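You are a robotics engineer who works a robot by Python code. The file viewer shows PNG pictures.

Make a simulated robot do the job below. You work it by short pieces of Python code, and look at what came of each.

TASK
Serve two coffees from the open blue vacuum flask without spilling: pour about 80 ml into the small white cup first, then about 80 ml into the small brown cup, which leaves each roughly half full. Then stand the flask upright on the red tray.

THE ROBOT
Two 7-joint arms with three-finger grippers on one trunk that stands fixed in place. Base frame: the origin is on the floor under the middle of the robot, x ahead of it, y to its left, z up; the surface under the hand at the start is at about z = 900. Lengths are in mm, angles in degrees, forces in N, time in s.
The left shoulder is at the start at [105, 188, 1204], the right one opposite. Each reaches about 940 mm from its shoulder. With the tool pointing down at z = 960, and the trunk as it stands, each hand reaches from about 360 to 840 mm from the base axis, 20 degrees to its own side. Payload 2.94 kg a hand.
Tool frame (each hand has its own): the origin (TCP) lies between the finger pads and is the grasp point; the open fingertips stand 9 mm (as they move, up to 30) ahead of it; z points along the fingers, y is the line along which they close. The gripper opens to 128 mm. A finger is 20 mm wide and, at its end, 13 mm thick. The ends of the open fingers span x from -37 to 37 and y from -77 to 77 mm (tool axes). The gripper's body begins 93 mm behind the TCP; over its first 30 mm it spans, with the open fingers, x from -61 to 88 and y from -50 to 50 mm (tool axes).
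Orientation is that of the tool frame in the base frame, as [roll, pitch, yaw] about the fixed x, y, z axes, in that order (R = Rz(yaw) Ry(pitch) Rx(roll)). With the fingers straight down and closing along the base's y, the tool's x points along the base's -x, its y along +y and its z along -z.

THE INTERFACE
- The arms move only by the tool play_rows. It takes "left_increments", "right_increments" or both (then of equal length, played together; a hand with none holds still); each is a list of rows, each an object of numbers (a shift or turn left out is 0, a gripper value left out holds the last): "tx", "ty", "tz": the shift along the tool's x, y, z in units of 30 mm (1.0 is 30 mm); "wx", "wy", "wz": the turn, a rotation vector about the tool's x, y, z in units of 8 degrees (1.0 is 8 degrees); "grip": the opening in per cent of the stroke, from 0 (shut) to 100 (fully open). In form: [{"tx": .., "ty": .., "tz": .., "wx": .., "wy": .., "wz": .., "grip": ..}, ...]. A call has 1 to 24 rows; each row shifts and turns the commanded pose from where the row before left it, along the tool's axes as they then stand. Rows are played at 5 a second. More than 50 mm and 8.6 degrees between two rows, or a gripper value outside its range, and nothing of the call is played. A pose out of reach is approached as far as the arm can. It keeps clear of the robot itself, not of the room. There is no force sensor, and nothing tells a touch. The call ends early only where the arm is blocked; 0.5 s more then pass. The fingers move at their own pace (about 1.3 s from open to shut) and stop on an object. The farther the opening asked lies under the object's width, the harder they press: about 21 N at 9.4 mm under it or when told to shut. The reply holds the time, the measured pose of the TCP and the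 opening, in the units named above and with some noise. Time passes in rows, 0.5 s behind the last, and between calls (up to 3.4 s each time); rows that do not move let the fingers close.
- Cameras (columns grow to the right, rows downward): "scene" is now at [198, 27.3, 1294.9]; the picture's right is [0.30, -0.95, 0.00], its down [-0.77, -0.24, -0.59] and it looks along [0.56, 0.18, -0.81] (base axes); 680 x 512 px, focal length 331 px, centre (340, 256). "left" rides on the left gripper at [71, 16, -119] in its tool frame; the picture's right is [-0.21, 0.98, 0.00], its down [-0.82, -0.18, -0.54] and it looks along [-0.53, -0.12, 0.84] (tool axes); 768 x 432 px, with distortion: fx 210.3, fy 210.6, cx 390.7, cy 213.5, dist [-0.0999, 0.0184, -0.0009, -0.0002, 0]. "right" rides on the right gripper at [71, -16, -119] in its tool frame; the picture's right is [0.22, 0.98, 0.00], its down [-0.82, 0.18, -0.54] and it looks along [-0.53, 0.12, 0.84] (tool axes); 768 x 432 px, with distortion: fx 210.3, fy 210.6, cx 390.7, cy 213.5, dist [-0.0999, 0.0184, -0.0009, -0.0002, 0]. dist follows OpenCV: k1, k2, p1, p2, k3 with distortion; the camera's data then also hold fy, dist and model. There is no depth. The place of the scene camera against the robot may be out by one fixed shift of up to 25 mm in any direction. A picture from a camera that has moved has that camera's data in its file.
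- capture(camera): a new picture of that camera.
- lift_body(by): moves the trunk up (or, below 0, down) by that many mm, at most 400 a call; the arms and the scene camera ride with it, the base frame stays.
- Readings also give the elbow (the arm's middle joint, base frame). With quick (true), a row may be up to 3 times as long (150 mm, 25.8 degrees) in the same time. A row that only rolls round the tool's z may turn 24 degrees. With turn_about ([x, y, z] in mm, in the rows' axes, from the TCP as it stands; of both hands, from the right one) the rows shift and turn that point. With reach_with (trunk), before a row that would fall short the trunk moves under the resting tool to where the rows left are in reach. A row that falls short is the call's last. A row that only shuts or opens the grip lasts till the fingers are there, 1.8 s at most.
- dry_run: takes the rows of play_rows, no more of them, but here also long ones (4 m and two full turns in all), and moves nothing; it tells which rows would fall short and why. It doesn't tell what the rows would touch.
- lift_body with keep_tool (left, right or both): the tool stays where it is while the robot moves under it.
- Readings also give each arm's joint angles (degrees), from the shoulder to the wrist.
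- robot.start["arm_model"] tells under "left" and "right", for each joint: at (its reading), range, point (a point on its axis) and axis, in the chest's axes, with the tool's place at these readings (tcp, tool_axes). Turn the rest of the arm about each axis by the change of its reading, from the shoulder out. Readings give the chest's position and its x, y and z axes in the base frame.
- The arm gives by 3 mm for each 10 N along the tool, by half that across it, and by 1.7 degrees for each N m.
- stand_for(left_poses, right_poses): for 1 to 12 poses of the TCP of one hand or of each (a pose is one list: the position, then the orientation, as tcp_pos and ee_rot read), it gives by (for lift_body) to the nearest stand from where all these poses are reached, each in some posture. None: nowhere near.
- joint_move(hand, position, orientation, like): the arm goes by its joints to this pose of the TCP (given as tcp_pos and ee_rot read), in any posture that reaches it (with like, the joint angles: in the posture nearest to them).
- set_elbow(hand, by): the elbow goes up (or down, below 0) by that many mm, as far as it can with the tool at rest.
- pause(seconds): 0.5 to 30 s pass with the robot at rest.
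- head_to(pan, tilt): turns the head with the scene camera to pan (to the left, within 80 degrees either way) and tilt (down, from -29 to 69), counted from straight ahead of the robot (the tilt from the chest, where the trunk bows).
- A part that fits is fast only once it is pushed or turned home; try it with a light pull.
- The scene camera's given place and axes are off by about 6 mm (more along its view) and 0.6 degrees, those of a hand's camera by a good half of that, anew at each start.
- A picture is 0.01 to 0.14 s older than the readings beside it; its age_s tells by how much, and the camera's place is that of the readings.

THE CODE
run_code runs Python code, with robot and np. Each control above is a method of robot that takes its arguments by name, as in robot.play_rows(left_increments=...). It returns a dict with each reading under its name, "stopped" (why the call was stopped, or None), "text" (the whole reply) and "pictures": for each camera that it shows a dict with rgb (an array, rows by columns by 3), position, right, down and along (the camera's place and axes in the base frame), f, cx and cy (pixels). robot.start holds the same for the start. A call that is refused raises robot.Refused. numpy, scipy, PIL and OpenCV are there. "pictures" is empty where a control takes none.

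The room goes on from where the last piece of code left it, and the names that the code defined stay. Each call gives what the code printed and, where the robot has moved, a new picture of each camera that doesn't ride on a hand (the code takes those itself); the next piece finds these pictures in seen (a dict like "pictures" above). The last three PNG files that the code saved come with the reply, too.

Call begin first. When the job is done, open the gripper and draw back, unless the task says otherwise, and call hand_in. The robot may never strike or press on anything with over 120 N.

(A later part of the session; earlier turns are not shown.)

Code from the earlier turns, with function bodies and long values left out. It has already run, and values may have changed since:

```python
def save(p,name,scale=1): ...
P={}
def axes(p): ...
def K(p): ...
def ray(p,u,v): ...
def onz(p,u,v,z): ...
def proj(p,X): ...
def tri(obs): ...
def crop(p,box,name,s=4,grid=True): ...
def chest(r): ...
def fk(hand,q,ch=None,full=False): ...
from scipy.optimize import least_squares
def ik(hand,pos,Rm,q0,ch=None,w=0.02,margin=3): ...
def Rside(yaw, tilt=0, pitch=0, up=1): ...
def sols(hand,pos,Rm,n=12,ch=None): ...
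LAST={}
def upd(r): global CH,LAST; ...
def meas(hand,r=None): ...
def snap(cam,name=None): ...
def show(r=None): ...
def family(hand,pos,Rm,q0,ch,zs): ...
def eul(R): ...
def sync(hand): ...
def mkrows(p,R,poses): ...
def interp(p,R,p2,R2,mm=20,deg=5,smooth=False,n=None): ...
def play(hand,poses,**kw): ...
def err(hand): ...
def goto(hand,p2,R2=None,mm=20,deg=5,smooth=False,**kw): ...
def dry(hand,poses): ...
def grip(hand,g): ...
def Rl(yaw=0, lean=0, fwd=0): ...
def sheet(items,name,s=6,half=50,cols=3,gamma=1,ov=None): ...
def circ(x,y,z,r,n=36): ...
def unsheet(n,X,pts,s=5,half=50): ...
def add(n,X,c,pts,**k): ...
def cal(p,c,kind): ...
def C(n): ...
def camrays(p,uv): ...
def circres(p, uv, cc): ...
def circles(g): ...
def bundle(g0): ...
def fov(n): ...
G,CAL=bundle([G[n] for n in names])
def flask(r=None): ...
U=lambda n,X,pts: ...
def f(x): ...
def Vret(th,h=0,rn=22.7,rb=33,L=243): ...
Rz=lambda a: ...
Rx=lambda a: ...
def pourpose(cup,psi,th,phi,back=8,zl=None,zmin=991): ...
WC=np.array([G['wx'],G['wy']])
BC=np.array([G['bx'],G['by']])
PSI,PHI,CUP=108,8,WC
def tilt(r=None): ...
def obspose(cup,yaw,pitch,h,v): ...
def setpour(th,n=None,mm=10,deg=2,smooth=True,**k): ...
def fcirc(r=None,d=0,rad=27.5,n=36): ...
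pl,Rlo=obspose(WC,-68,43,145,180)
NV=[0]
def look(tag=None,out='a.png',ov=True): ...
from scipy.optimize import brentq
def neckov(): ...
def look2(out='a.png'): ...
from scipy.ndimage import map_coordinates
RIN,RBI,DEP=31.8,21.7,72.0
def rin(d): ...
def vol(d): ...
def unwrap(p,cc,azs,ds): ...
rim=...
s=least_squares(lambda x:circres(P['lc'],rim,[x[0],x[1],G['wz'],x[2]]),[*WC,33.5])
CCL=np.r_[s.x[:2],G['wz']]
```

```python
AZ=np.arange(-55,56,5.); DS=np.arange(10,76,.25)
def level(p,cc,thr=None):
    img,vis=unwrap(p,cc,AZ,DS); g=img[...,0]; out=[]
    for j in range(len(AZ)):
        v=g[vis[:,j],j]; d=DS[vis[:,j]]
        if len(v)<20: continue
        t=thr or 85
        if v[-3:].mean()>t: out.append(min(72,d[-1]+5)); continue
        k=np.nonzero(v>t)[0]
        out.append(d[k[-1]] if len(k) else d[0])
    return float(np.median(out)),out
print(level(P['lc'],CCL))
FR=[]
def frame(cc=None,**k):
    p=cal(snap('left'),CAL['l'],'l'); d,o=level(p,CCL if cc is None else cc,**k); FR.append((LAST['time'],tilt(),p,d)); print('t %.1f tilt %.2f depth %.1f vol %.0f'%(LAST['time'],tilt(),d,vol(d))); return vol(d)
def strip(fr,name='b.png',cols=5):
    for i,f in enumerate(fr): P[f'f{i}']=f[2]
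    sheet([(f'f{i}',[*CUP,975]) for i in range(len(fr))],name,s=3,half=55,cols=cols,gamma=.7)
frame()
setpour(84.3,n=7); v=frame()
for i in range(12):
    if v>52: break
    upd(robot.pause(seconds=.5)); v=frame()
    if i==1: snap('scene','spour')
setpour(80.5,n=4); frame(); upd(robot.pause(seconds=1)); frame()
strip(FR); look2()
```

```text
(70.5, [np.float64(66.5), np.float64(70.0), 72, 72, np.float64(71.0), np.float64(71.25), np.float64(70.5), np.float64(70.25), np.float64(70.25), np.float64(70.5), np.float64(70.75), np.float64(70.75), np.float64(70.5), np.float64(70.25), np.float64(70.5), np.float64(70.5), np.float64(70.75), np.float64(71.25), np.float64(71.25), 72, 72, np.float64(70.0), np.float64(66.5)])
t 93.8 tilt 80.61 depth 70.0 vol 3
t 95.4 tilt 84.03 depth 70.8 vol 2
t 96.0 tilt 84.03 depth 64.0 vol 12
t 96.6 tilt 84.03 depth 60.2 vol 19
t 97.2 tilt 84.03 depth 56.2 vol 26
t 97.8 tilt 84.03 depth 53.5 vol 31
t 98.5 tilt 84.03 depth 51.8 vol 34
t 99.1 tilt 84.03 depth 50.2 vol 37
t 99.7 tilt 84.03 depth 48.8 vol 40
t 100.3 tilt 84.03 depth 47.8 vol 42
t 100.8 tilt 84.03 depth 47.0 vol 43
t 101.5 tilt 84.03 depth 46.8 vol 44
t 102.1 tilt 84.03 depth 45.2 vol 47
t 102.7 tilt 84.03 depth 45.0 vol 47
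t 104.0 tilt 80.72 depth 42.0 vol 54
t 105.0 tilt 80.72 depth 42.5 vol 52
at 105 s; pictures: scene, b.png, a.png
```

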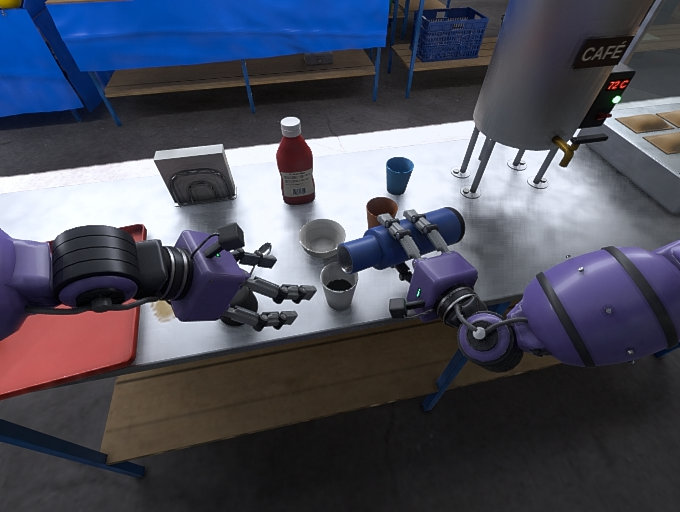

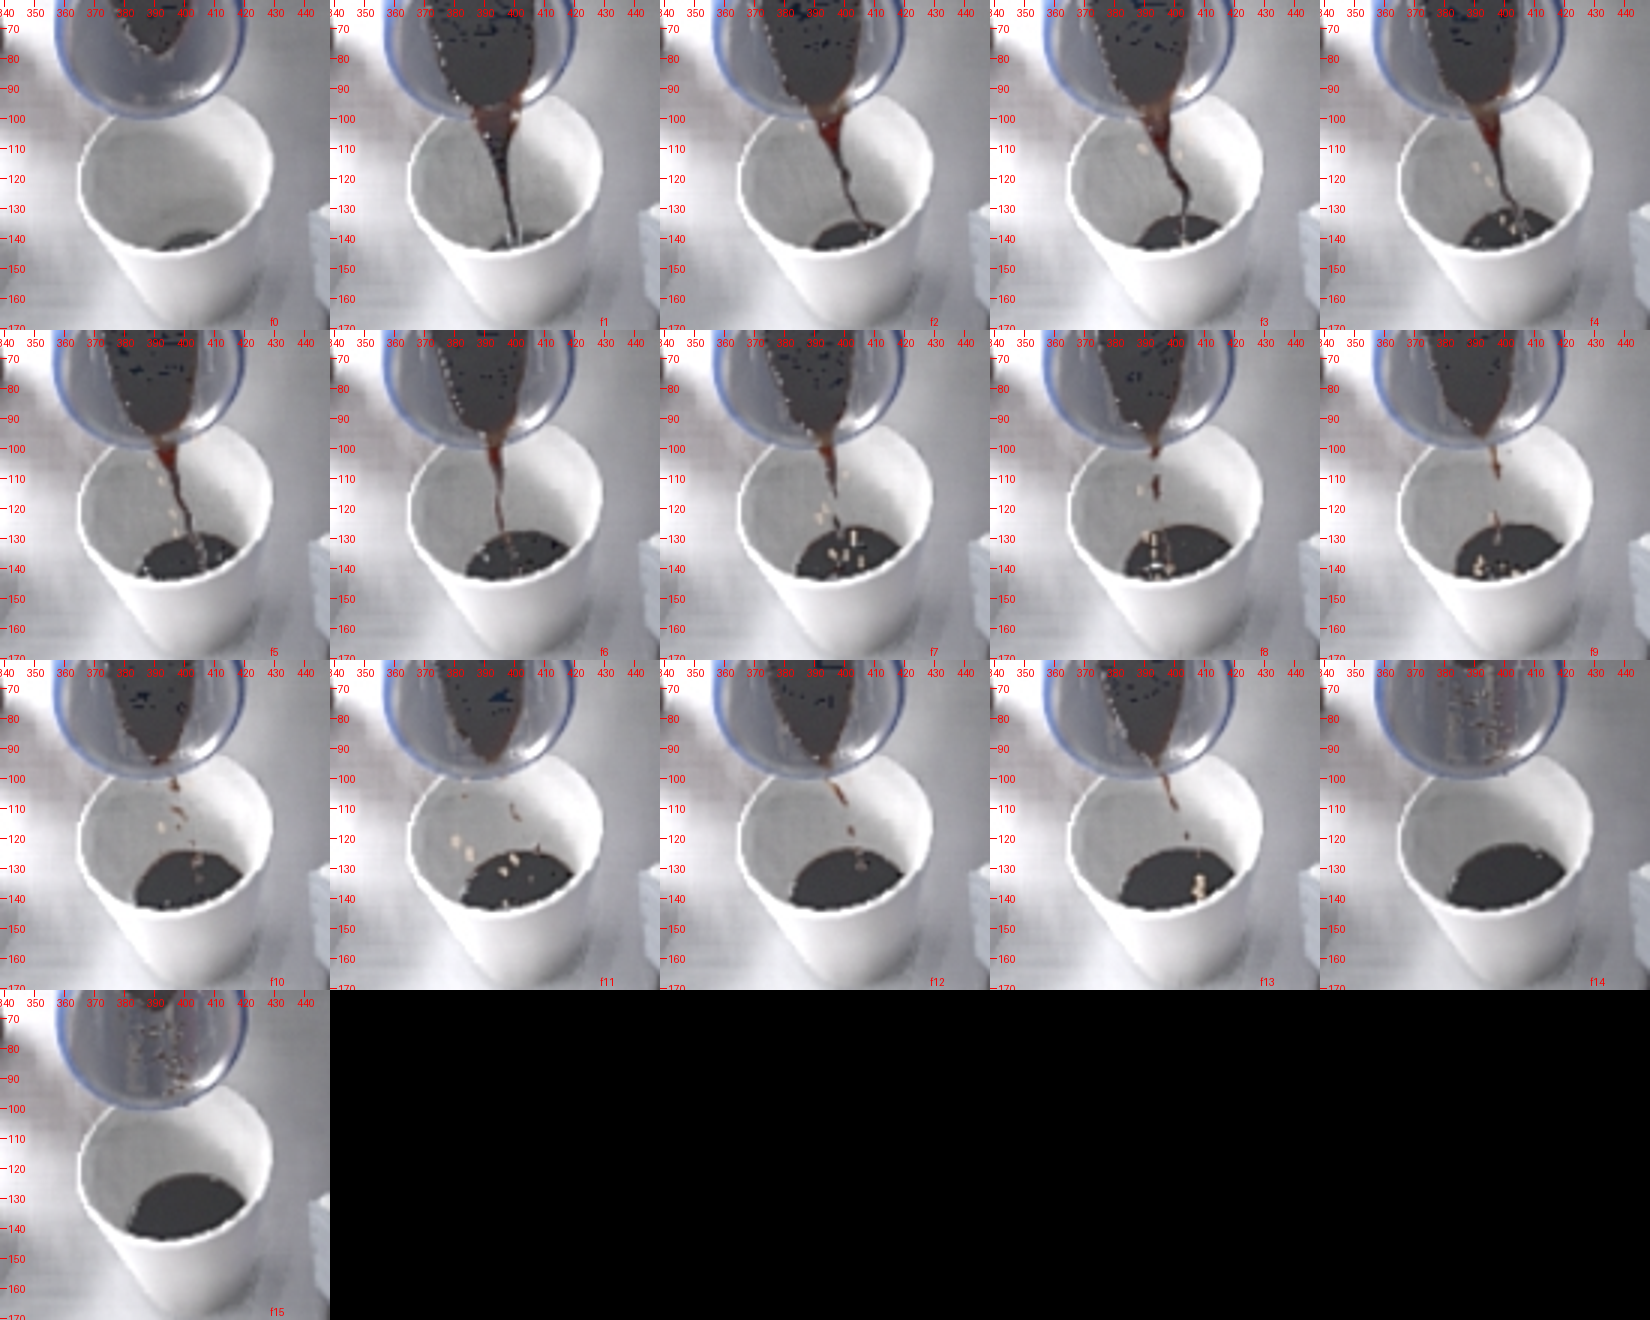

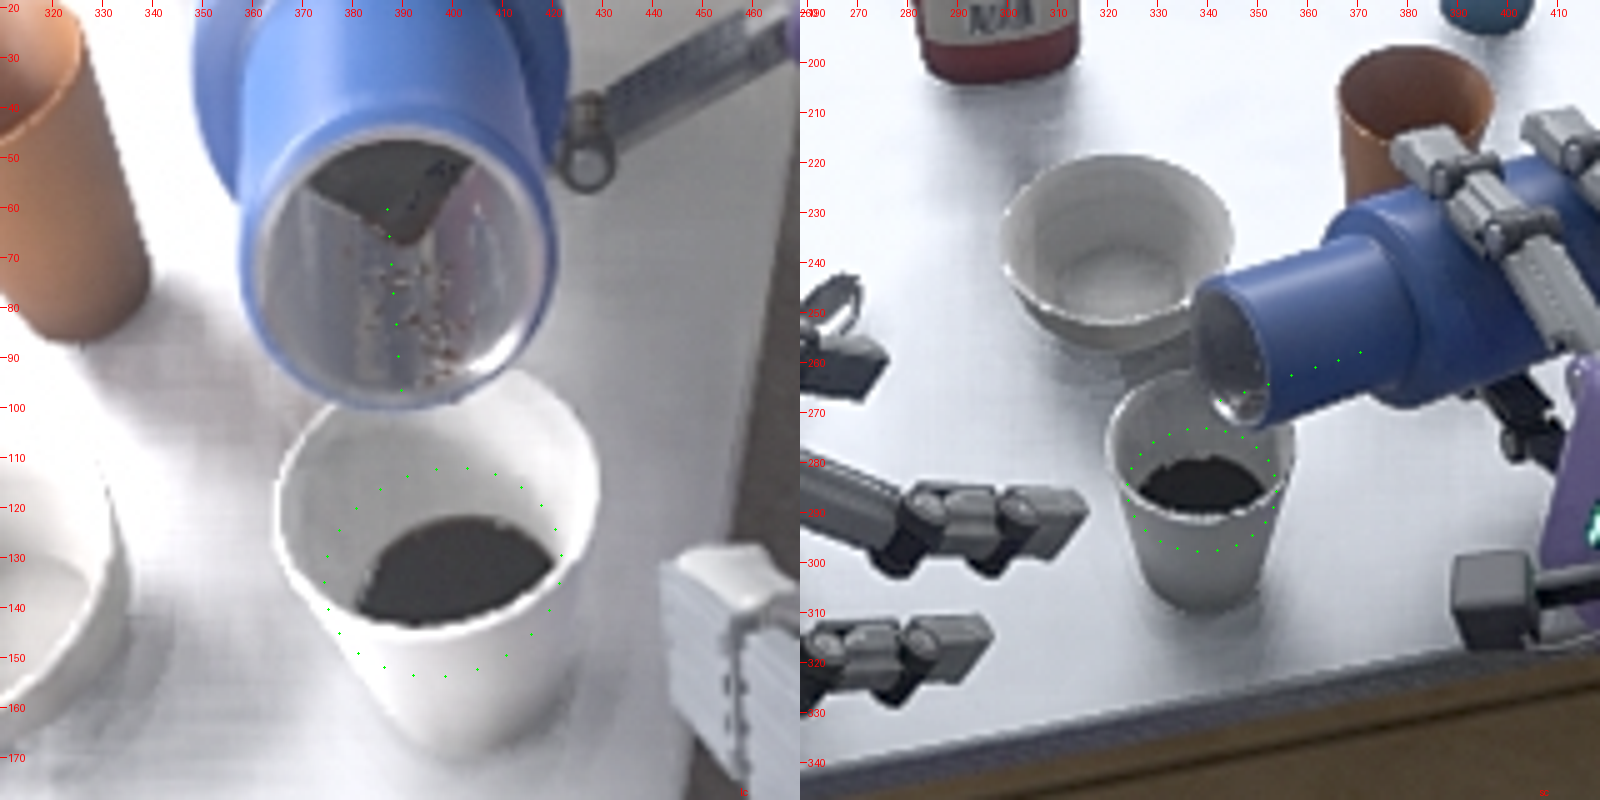

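```python
print(Vret(80.6,-26*np.cos(np.radians(80.6))),Vret(80.7,-49*np.cos(np.radians(80.7))))
FR=[]
setpour(85.4,n=10); v=frame()
for i in range(10):
    if v>72: break
    upd(robot.pause(seconds=.5)); v=frame()
setpour(81.5,n=7); frame(); upd(robot.pause(seconds=1)); frame()
strip(FR); look2()
```

```text
290.9502916252848 243.55305313052114
t 107.1 tilt 85.24 depth 42.0 vol 54
t 107.7 tilt 85.26 depth 38.5 vol 61
t 108.3 tilt 85.26 depth 36.2 vol 66
t 108.9 tilt 85.26 depth 34.5 vol 70
t 109.5 tilt 85.26 depth 33.5 vol 72
t 111.1 tilt 81.71 depth 31.2 vol 78
t 112.2 tilt 81.40 depth 31.2 vol 78
at 112 s; pictures: scene, b.png, a.png
```

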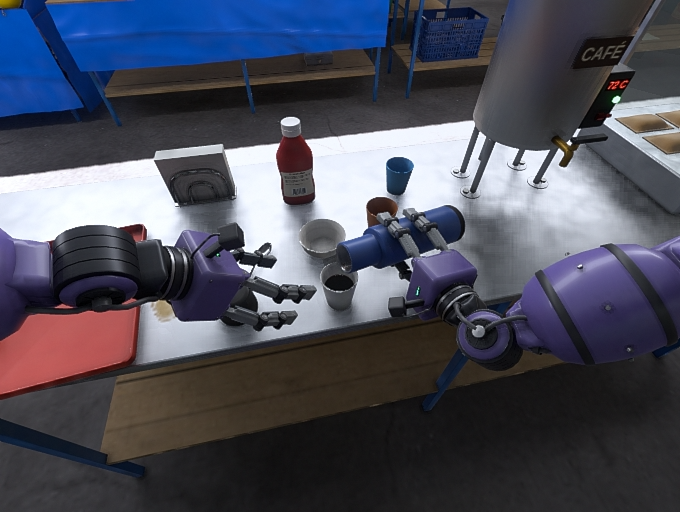

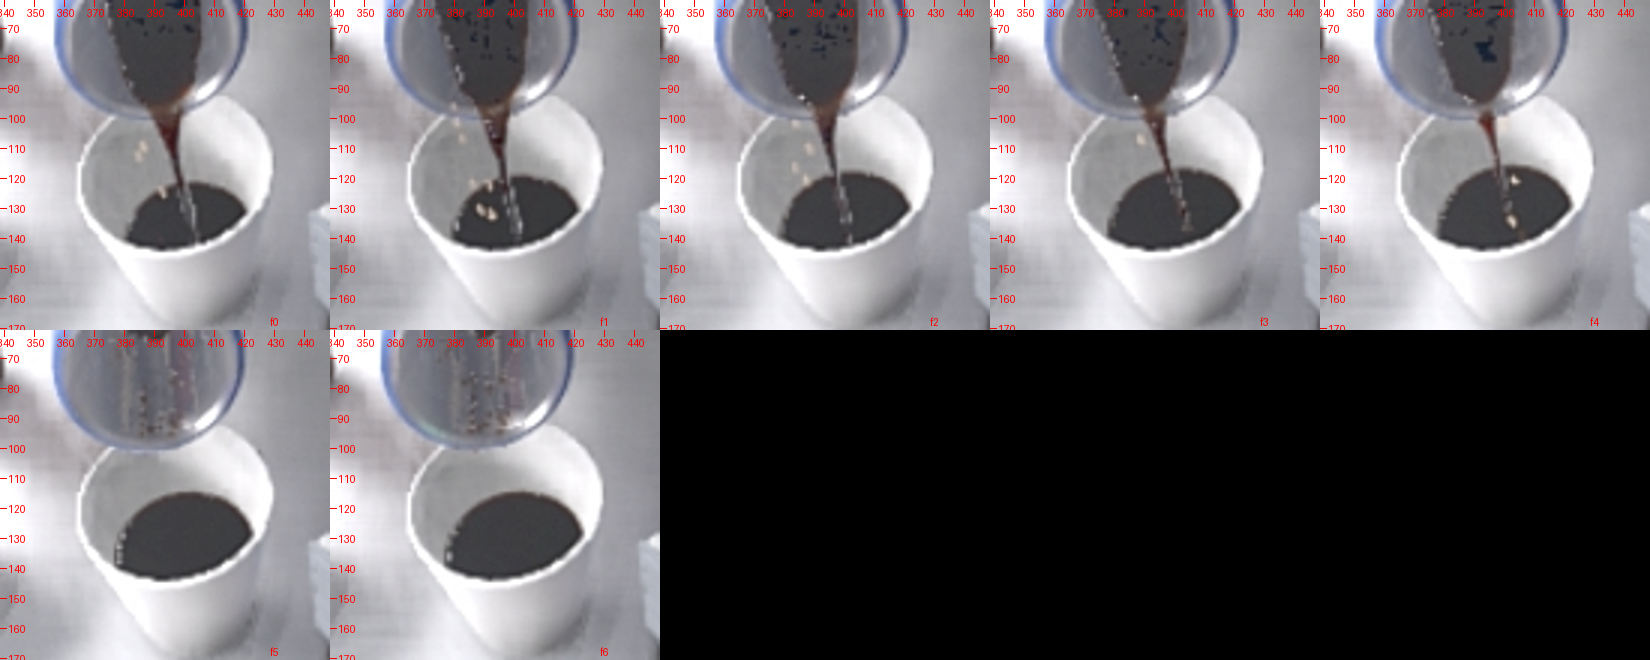

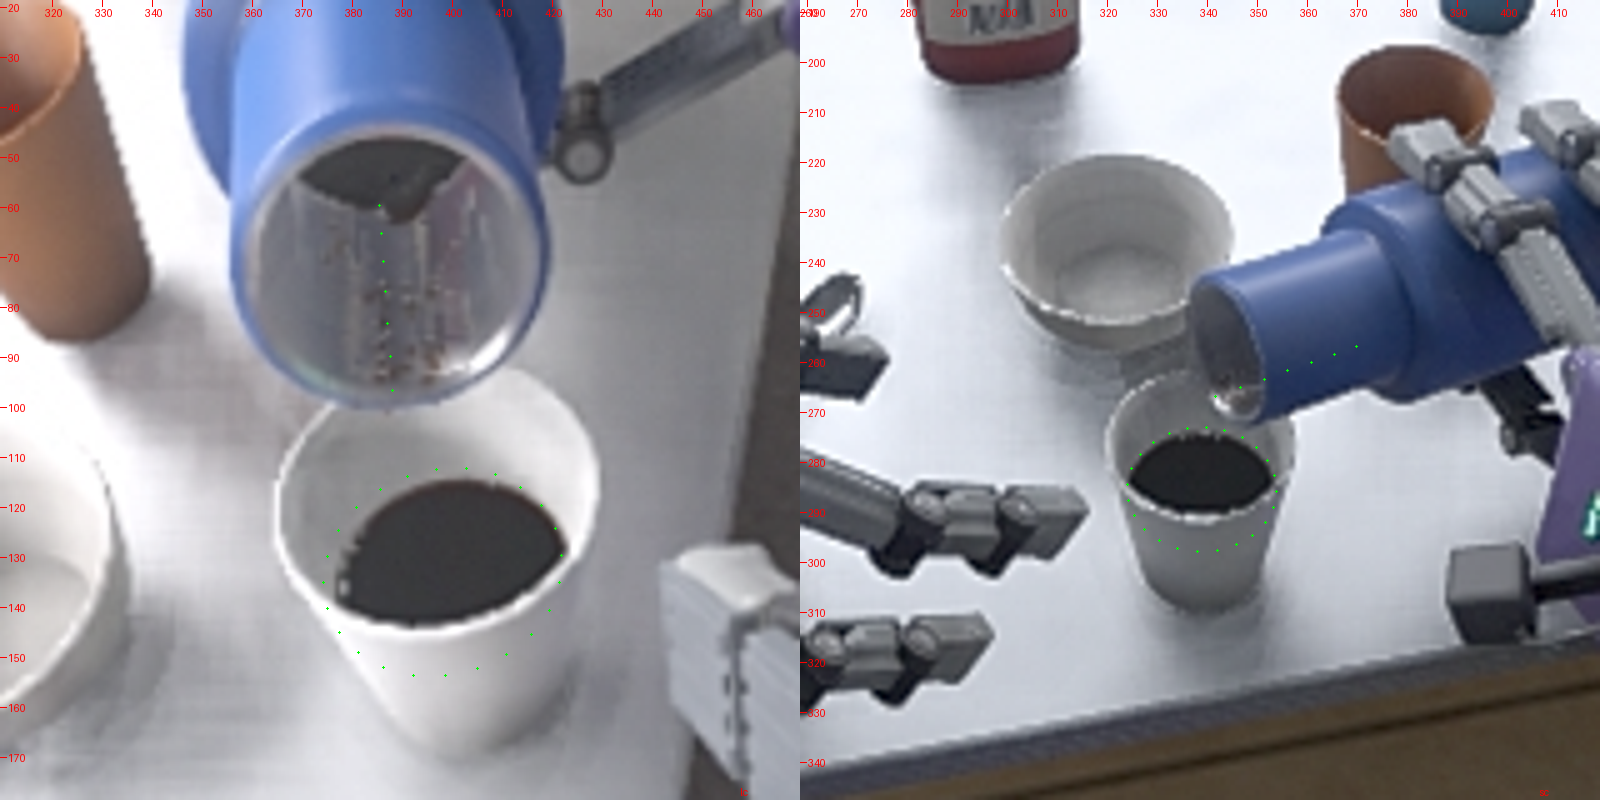

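```python
print('flask model',291-Vret(81.4,-55*np.cos(np.radians(81.4))))
setpour(72,zl=1030,n=10)
setpour(60,zl=1135,back=15,n=14); show()
snap('left','lw1')
pl2,R2=obspose(WC,-68,62,70,215)
print(pl2)
goto('left',pl2+[0,25,0],R2,mm=15); snap('left','lw2'); snap('scene','sw')
sheet([(n,[*WC,965]) for n in('lw1','lw2')],'a.png',s=9,half=45,gamma=.9)
```

```text
flask model 72.85408362081316
t 117.7 stopped None chest [-9.4, 0.1, 1336.9]
  left [437.5, 17.8, 1021.7] [-179.5, -46.9, -68.3] 89.4 [66.3, 68.8, -79.8, 126.0, -121.9, 26.4, 14.9] elbow [257.5, 478.5, 1293.2]
  right [502.9, -212.0, 1100.2] [102.3, -28.2, 99.1] 72.2 [63.1, 84.9, -96.1, 135.5, -40.8, -59.0, -119.6] elbow [178.4, -527.8, 1341.2]
[ 446.7  -10.4 1053.6]
left at [ 448.    14.5 1051.6] err [ 1.3 -0.1 -2. ] [ 0.4 -0.1 -0.1]
at 119 s; pictures: scene, a.png
```

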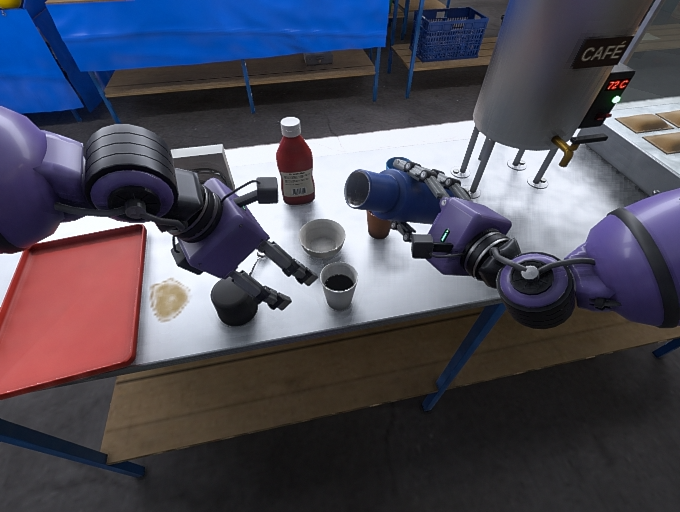

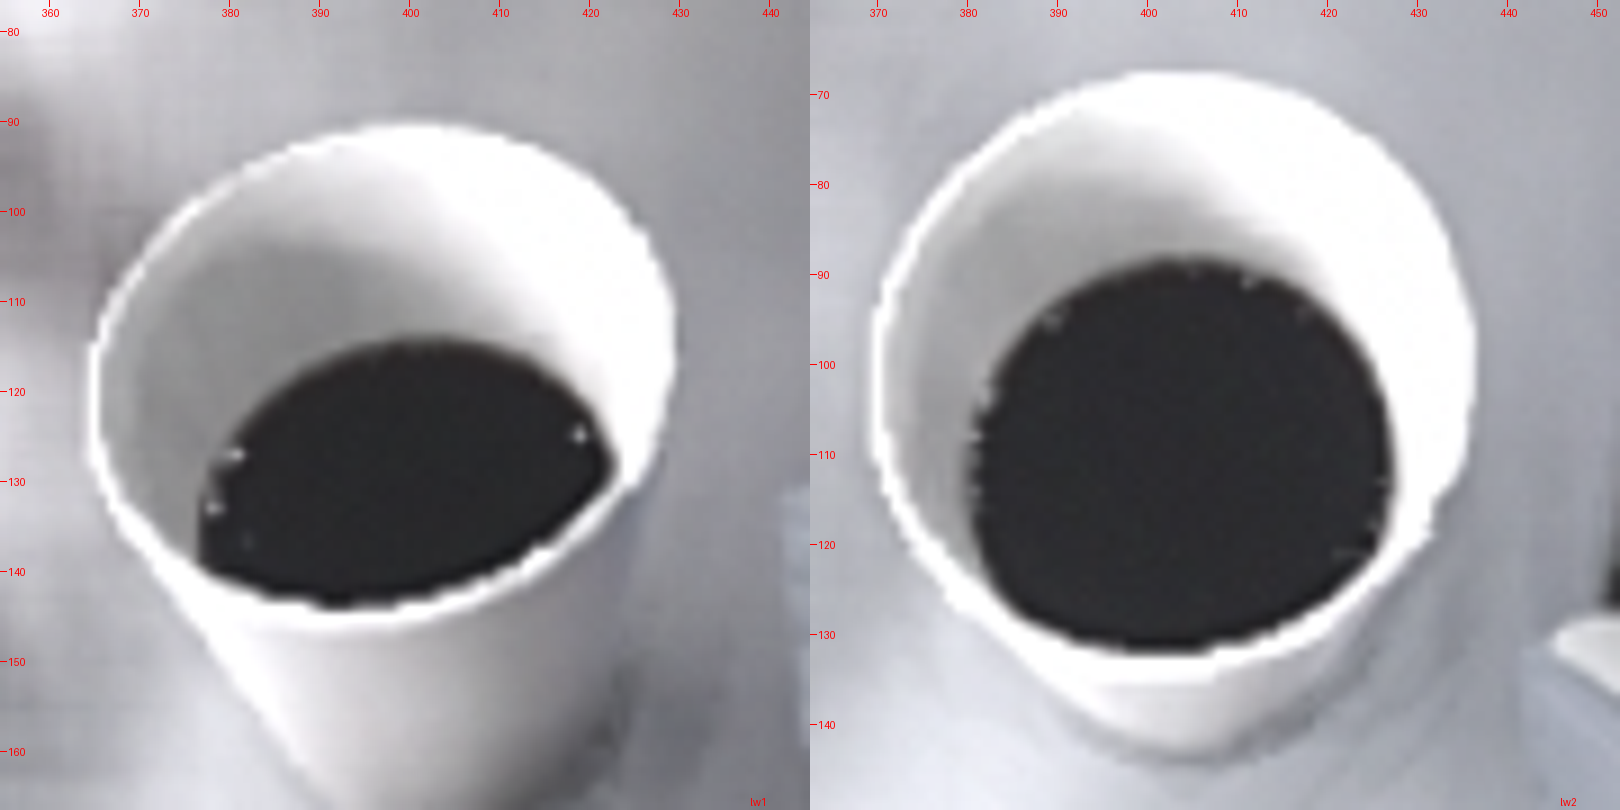

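```python
Xw=[*WC,965]
rims={'lw1':U('lw1',Xw,[(88,400),(115,290),(200,190),(310,140),(420,124),(540,150),(640,230),(676,340),(350,629),(470,610)]),
      'lw2':U('lw2',Xw,[(870,370),(900,230),(1010,120),(1180,71),(1340,125),(1445,240),(1477,360),(1170,683),(910,540)])}
liq={'lw1':U('lw1',Xw,[(198,530),(235,425),(310,363),(420,336),(520,355),(590,405),(615,460)]),
     'lw2':U('lw2',Xw,[(968,480),(995,375),(1070,293),(1190,257),(1300,290),(1370,365),(1396,470),(985,580)])}
def fitlevel(rims,liq,cup):
    vs=list(rims)
    def f(x):
        r=[]
        for i,n in enumerate(vs):
            c=x[3+2*i:5+2*i]; r+=[circres(C(n),rims[n],[*c,G['wz'],x[0]]),circres(C(n),liq[n],[*c,G['wz']-x[1],x[2]])]
        return np.concatenate(r)
    s=least_squares(f,[33.5,30,27.5]+list(cup)*len(vs)); print(np.round(s.x,2).tolist(),round(s.fun.std(),2))
    d,r=s.x[1:3]; print('vol',np.pi*(DEP-d)/3*(RBI**2+RBI*r+r*r)/1000,vol(d))
fitlevel(rims,liq,WC)
```

```text
[33.75, 29.71, 27.23, 457.86, -85.63, 461.72, -86.72] 0.33
vol 79.85343118458646 81.23321180478715
at 119 s; pictures: none, as the robot has not moved
```

```python
PSI,CUP=82,BC
setpour(60,zl=1140,back=15,mm=12); show(); print(err('right'))
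pl,Rlo=obspose(BC,-85,45,150,195); print(pl)
grip('left',60)
goto('left',[520,20,1110],Rside(-76,0,52),mm=20)
goto('left',pl+[0,20,40],Rlo,mm=20)
goto('left',pl,Rlo,mm=15); show()
upd(robot.head_to(pan=-18,tilt=45))
snap('left','l13'); save(P['l13'],'b.png',1.5)
```

```text
t 123.2 stopped None chest [-9.1, 0.0, 1336.9]
  left [448.1, 14.4, 1051.6] [-179.7, -27.7, -68.2] 89.4 [83.2, 62.9, -83.0, 123.3, -104.8, 48.6, 14.3] elbow [312.8, 427.3, 1348.8]
  right [605.7, -340.9, 1105.5] [102.2, -28.8, 73.3] 72.2 [67.4, 81.6, -91.5, 119.8, -20.1, -66.9, -119.2] elbow [204.8, -516.6, 1343.0]
(array([-1. ,  0.5,  2.1]), array([ 0.3, -0.1,  0.3]))
[ 626.6  -95.8 1037.6]
left at [ 522.2   18.7 1109.4] err [ 2.2 -1.3 -0.6] [ 0.2 -0.   0.2]
left at [ 627.3  -76.3 1075.5] err [ 0.7 -0.5 -2.1] [ 0.1 -0.2  0. ]
left at [ 628.   -97.1 1035.5] err [ 1.4 -1.3 -2.1] [ 0.1 -0.2  0. ]
t 129.2 stopped None chest [-10.0, -0.7, 1336.9]
  left [628.0, -97.1, 1035.5] [-179.7, -44.9, -85.2] 76.5 [77.3, 36.2, -69.9, 70.1, -68.1, 48.4, -51.6] elbow [369.0, 298.3, 1258.6]
  right [603.1, -342.7, 1106.1] [102.1, -28.6, 73.4] 72.2 [67.3, 81.6, -91.6, 119.6, -20.2, -66.7, -119.2] elbow [203.2, -516.4, 1343.4]
at 130 s; pictures: scene, b.png
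```

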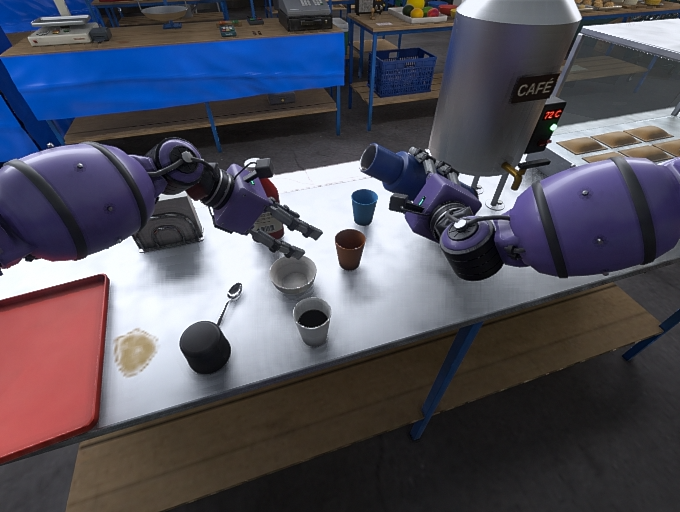

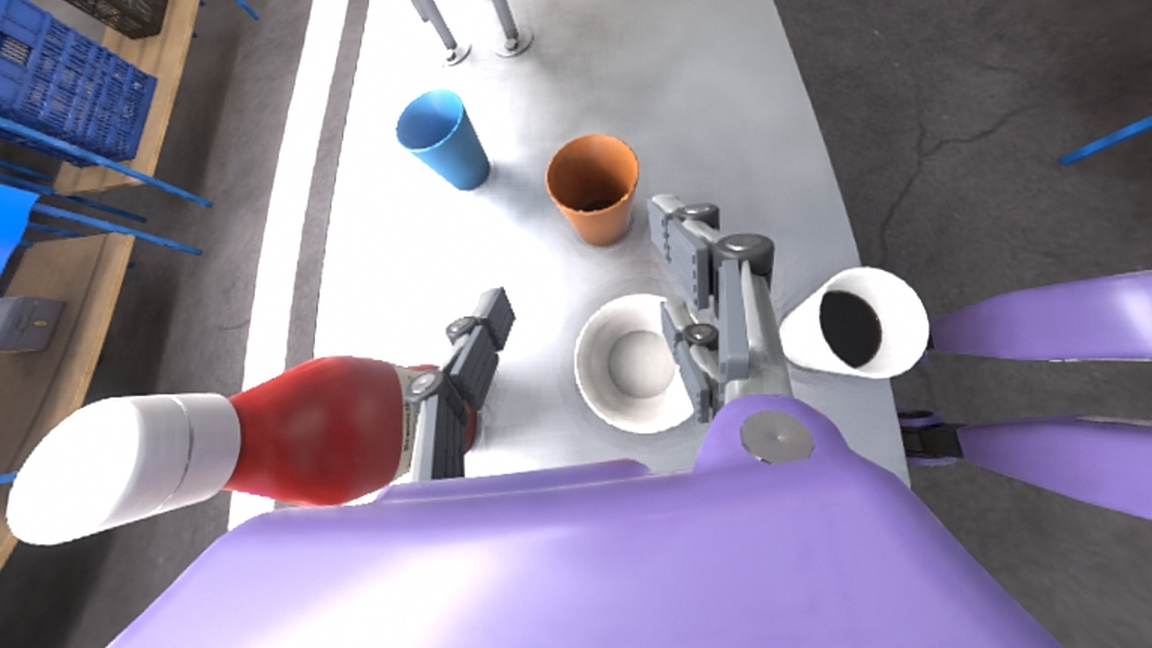

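```python
OFF=np.array([2.5,0.5,-1.5])
setpour(72,zl=1030,mm=10); print(err('right'),tilt())
setpour(82.5,n=16); upd(robot.pause(seconds=1)); show(); print(err('right'),tilt()); look2()
save(P['lc'],'b.png',1.5)
```

```text
(array([-4.5,  0. ,  1.8]), array([-0.4, -0.1,  0.2])) 72.3504278814049
t 137.8 stopped None chest [-9.0, -1.0, 1336.7]
  left [628.0, -97.2, 1035.6] [-179.7, -44.9, -85.2] 76.5 [77.6, 36.5, -69.9, 70.6, -68.2, 48.3, -51.1] elbow [371.2, 300.3, 1258.2]
  right [602.9, -339.1, 1003.2] [98.6, -6.0, 74.3] 72.2 [63.2, 68.7, -99.0, 107.5, -27.8, -76.2, -133.0] elbow [246.2, -482.9, 1275.9]
(array([-3.1, -0.2,  1.5]), array([-0.3, -0.1,  0.2])) 82.75471931925301
at 138 s; pictures: scene, a.png, b.png
```

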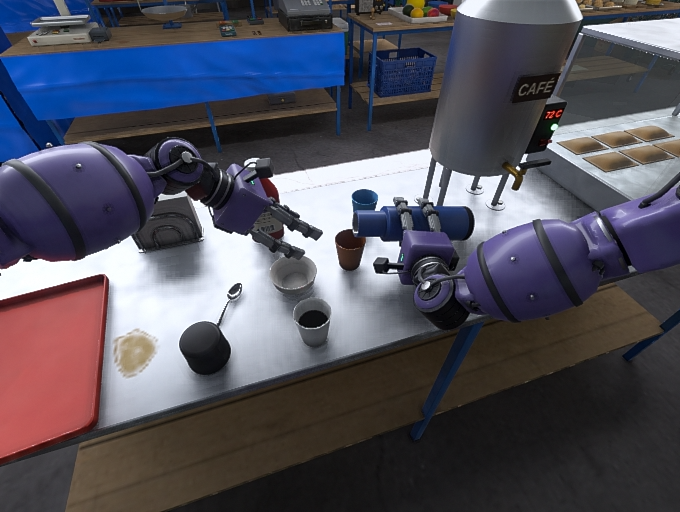

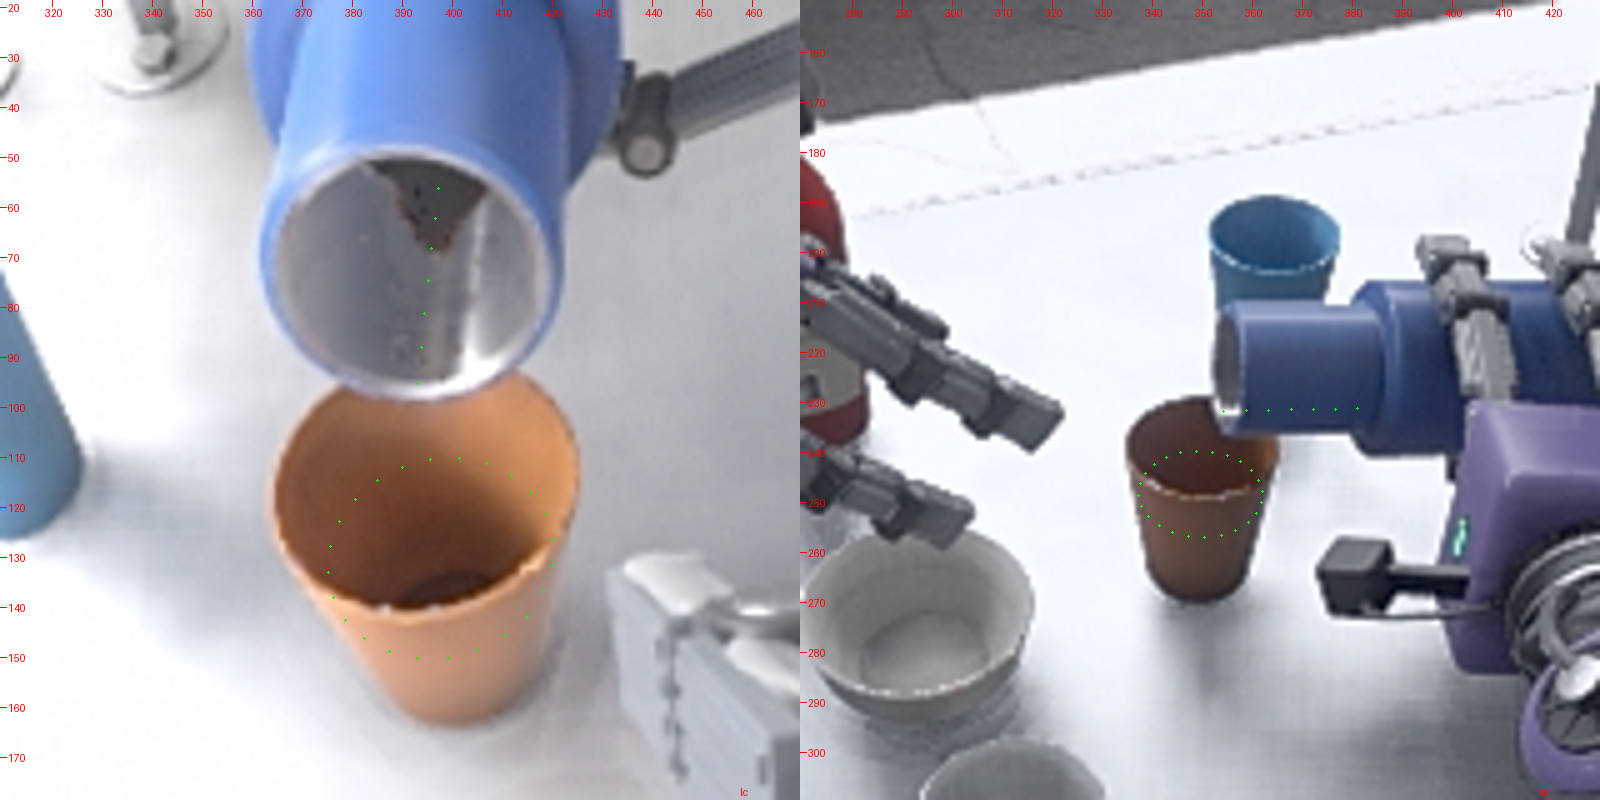

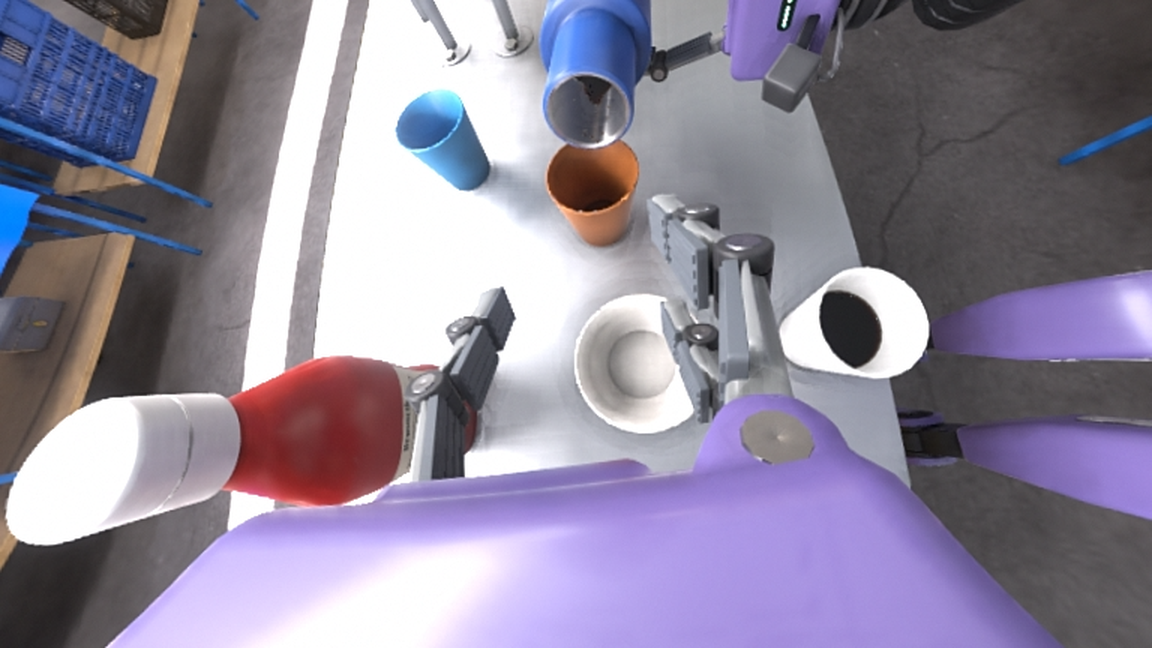

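```python
rim=np.array(unsheet('lc',[*CUP,1000],[(270,500),(285,435),(320,393),(530,378),(565,415),(581,470),(560,545),(500,598),(410,620),(330,600),(285,555)],s=5,half=80))
s=least_squares(lambda x:circres(P['lc'],rim,[x[0],x[1],G['wz'],x[2]]),[*BC,33.5]); print(s.x,s.fun.std()); CCL=np.r_[s.x[:2],G['wz']]
ref,visr=unwrap(P['lc'],CCL,AZ,DS); refc=ref[...,0]-ref[...,2]; print(refc[::24,11],refc[::24,4])
def level(p,cc,thr=None):
    img,vis=unwrap(p,cc,AZ,DS); g=(img[...,0]-img[...,2])/np.maximum(refc,20); out=[]
    for j in range(len(AZ)):
        ok=vis[:,j]&(DS<68); v=g[ok,j]; d=DS[ok]
        if len(v)<20: continue
        # best single step from wall (1) to coffee (0)
        w=np.clip(v,0,1)-.5; k=int(np.argmax(np.r_[0,np.cumsum(w)]))
        out.append(72 if k>=len(d)-1 else d[k])
    return float(np.median(out)),out
FR=[]; frame()
setpour(87.0,n=9); v=frame()
for i in range(8):
    if v>58: break
    upd(robot.pause(seconds=.5)); v=frame()
setpour(83.5,n=7); frame(); upd(robot.pause(seconds=1)); frame()
strip(FR); look2()
```

```text
[ 620.7 -212.3   33.8] 0.2958106061403496
[15.  74.6 70.5 66.9 63.8 57.1 49.7 43.5 37.6 37.1 28.5] [ 99.  113.7 112.1 103.7  92.5  73.2  59.7  48.1  42.   38.9  31.8]
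t 137.8 tilt 82.75 depth 72.0 vol 0
t 139.8 tilt 87.23 depth 65.8 vol 10
t 140.4 tilt 87.23 depth 58.8 vol 21
t 141.0 tilt 87.23 depth 55.5 vol 27
t 141.6 tilt 87.23 depth 51.0 vol 35
t 142.2 tilt 87.23 depth 47.8 vol 42
t 142.8 tilt 87.23 depth 45.5 vol 46
t 143.4 tilt 87.23 depth 44.0 vol 49
t 144.0 tilt 87.23 depth 42.5 vol 52
t 144.6 tilt 87.23 depth 41.0 vol 56
t 146.3 tilt 83.72 depth 40.2 vol 57
t 147.4 tilt 83.72 depth 38.8 vol 61
at 147 s; pictures: scene, b.png, a.png
```

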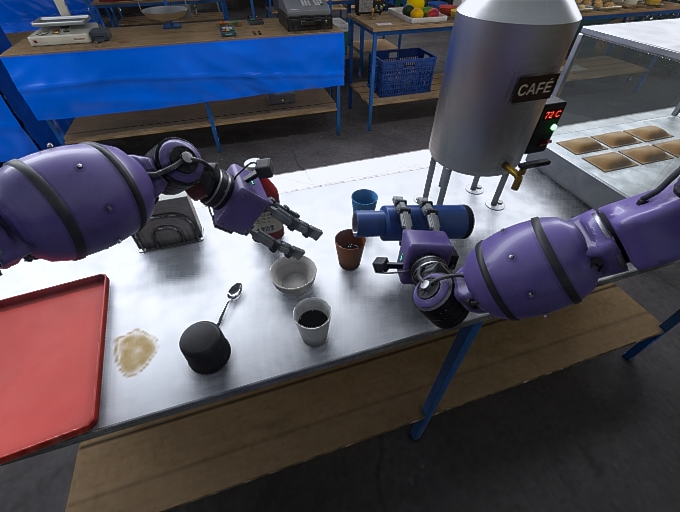

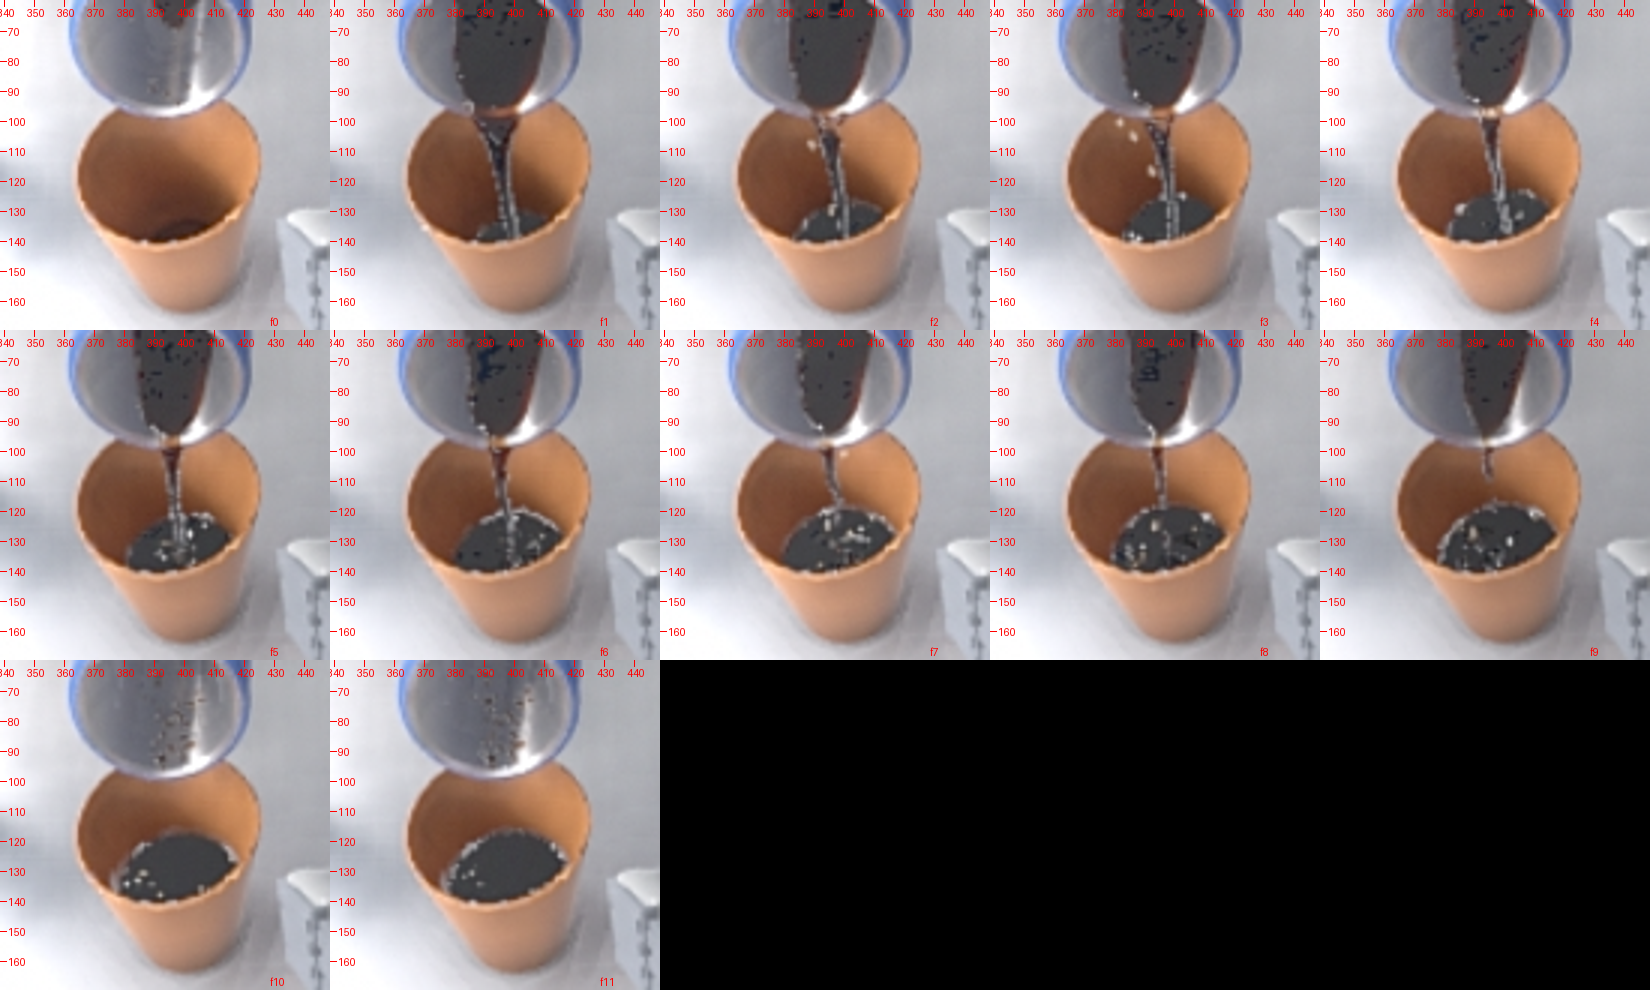

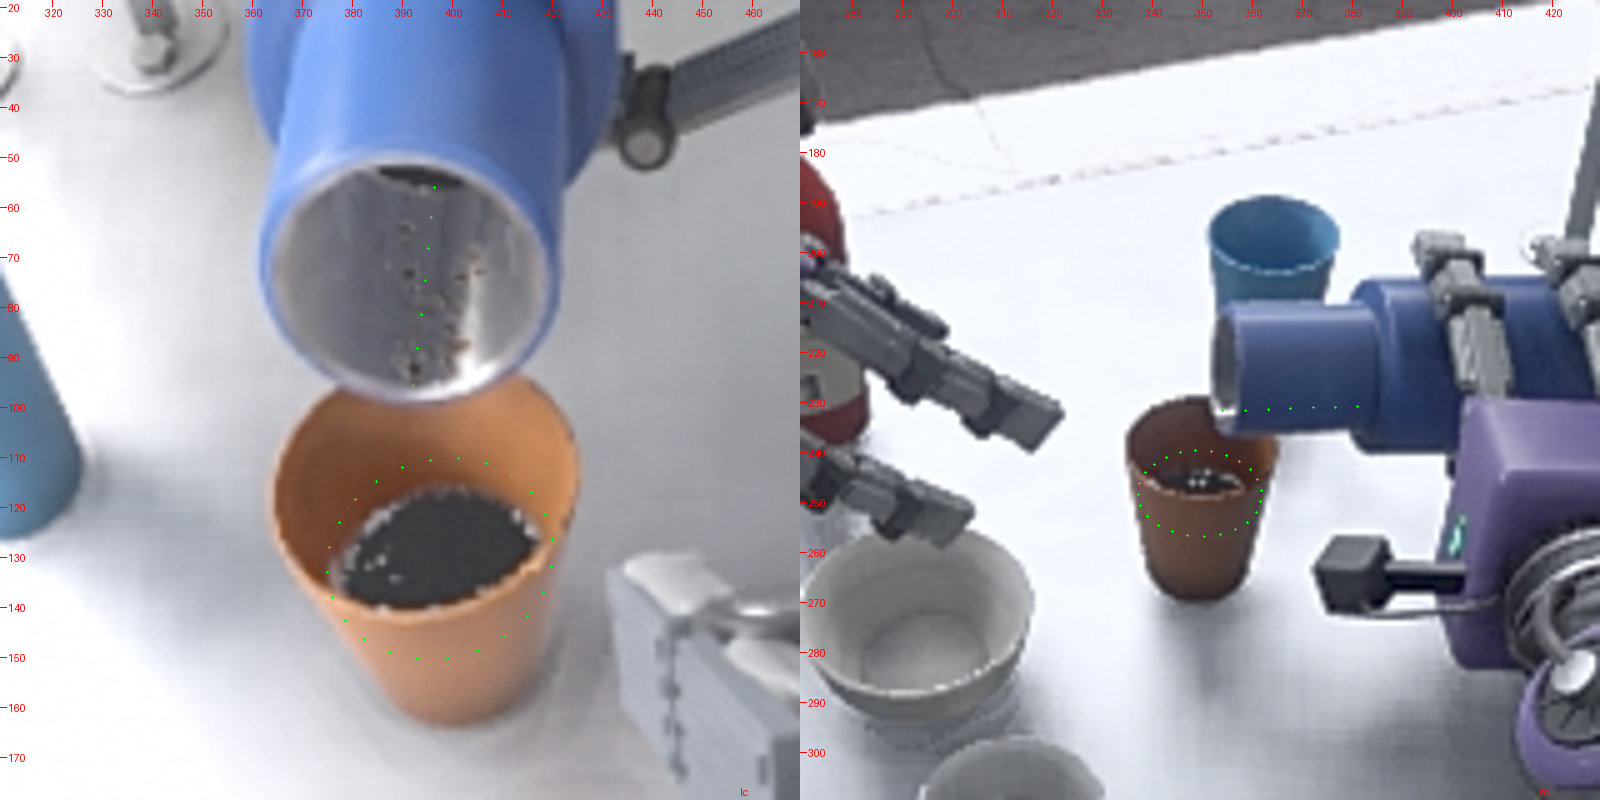

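```python
FR=[]; frame()
setpour(88.0,n=11); v=frame()
for i in range(8):
    if v>74.5: break
    upd(robot.pause(seconds=.5)); v=frame()
setpour(84,n=7); frame(); upd(robot.pause(seconds=2)); frame()
strip(FR); look2()
```

```text
t 147.4 tilt 83.72 depth 38.5 vol 61
t 149.7 tilt 88.21 depth 39.2 vol 59
t 150.3 tilt 88.21 depth 35.8 vol 67
t 150.9 tilt 88.21 depth 33.0 vol 73
t 151.6 tilt 88.21 depth 30.8 vol 79
t 153.1 tilt 84.34 depth 29.0 vol 83
t 155.2 tilt 84.34 depth 28.2 vol 85
at 155 s; pictures: scene, b.png, a.png
```

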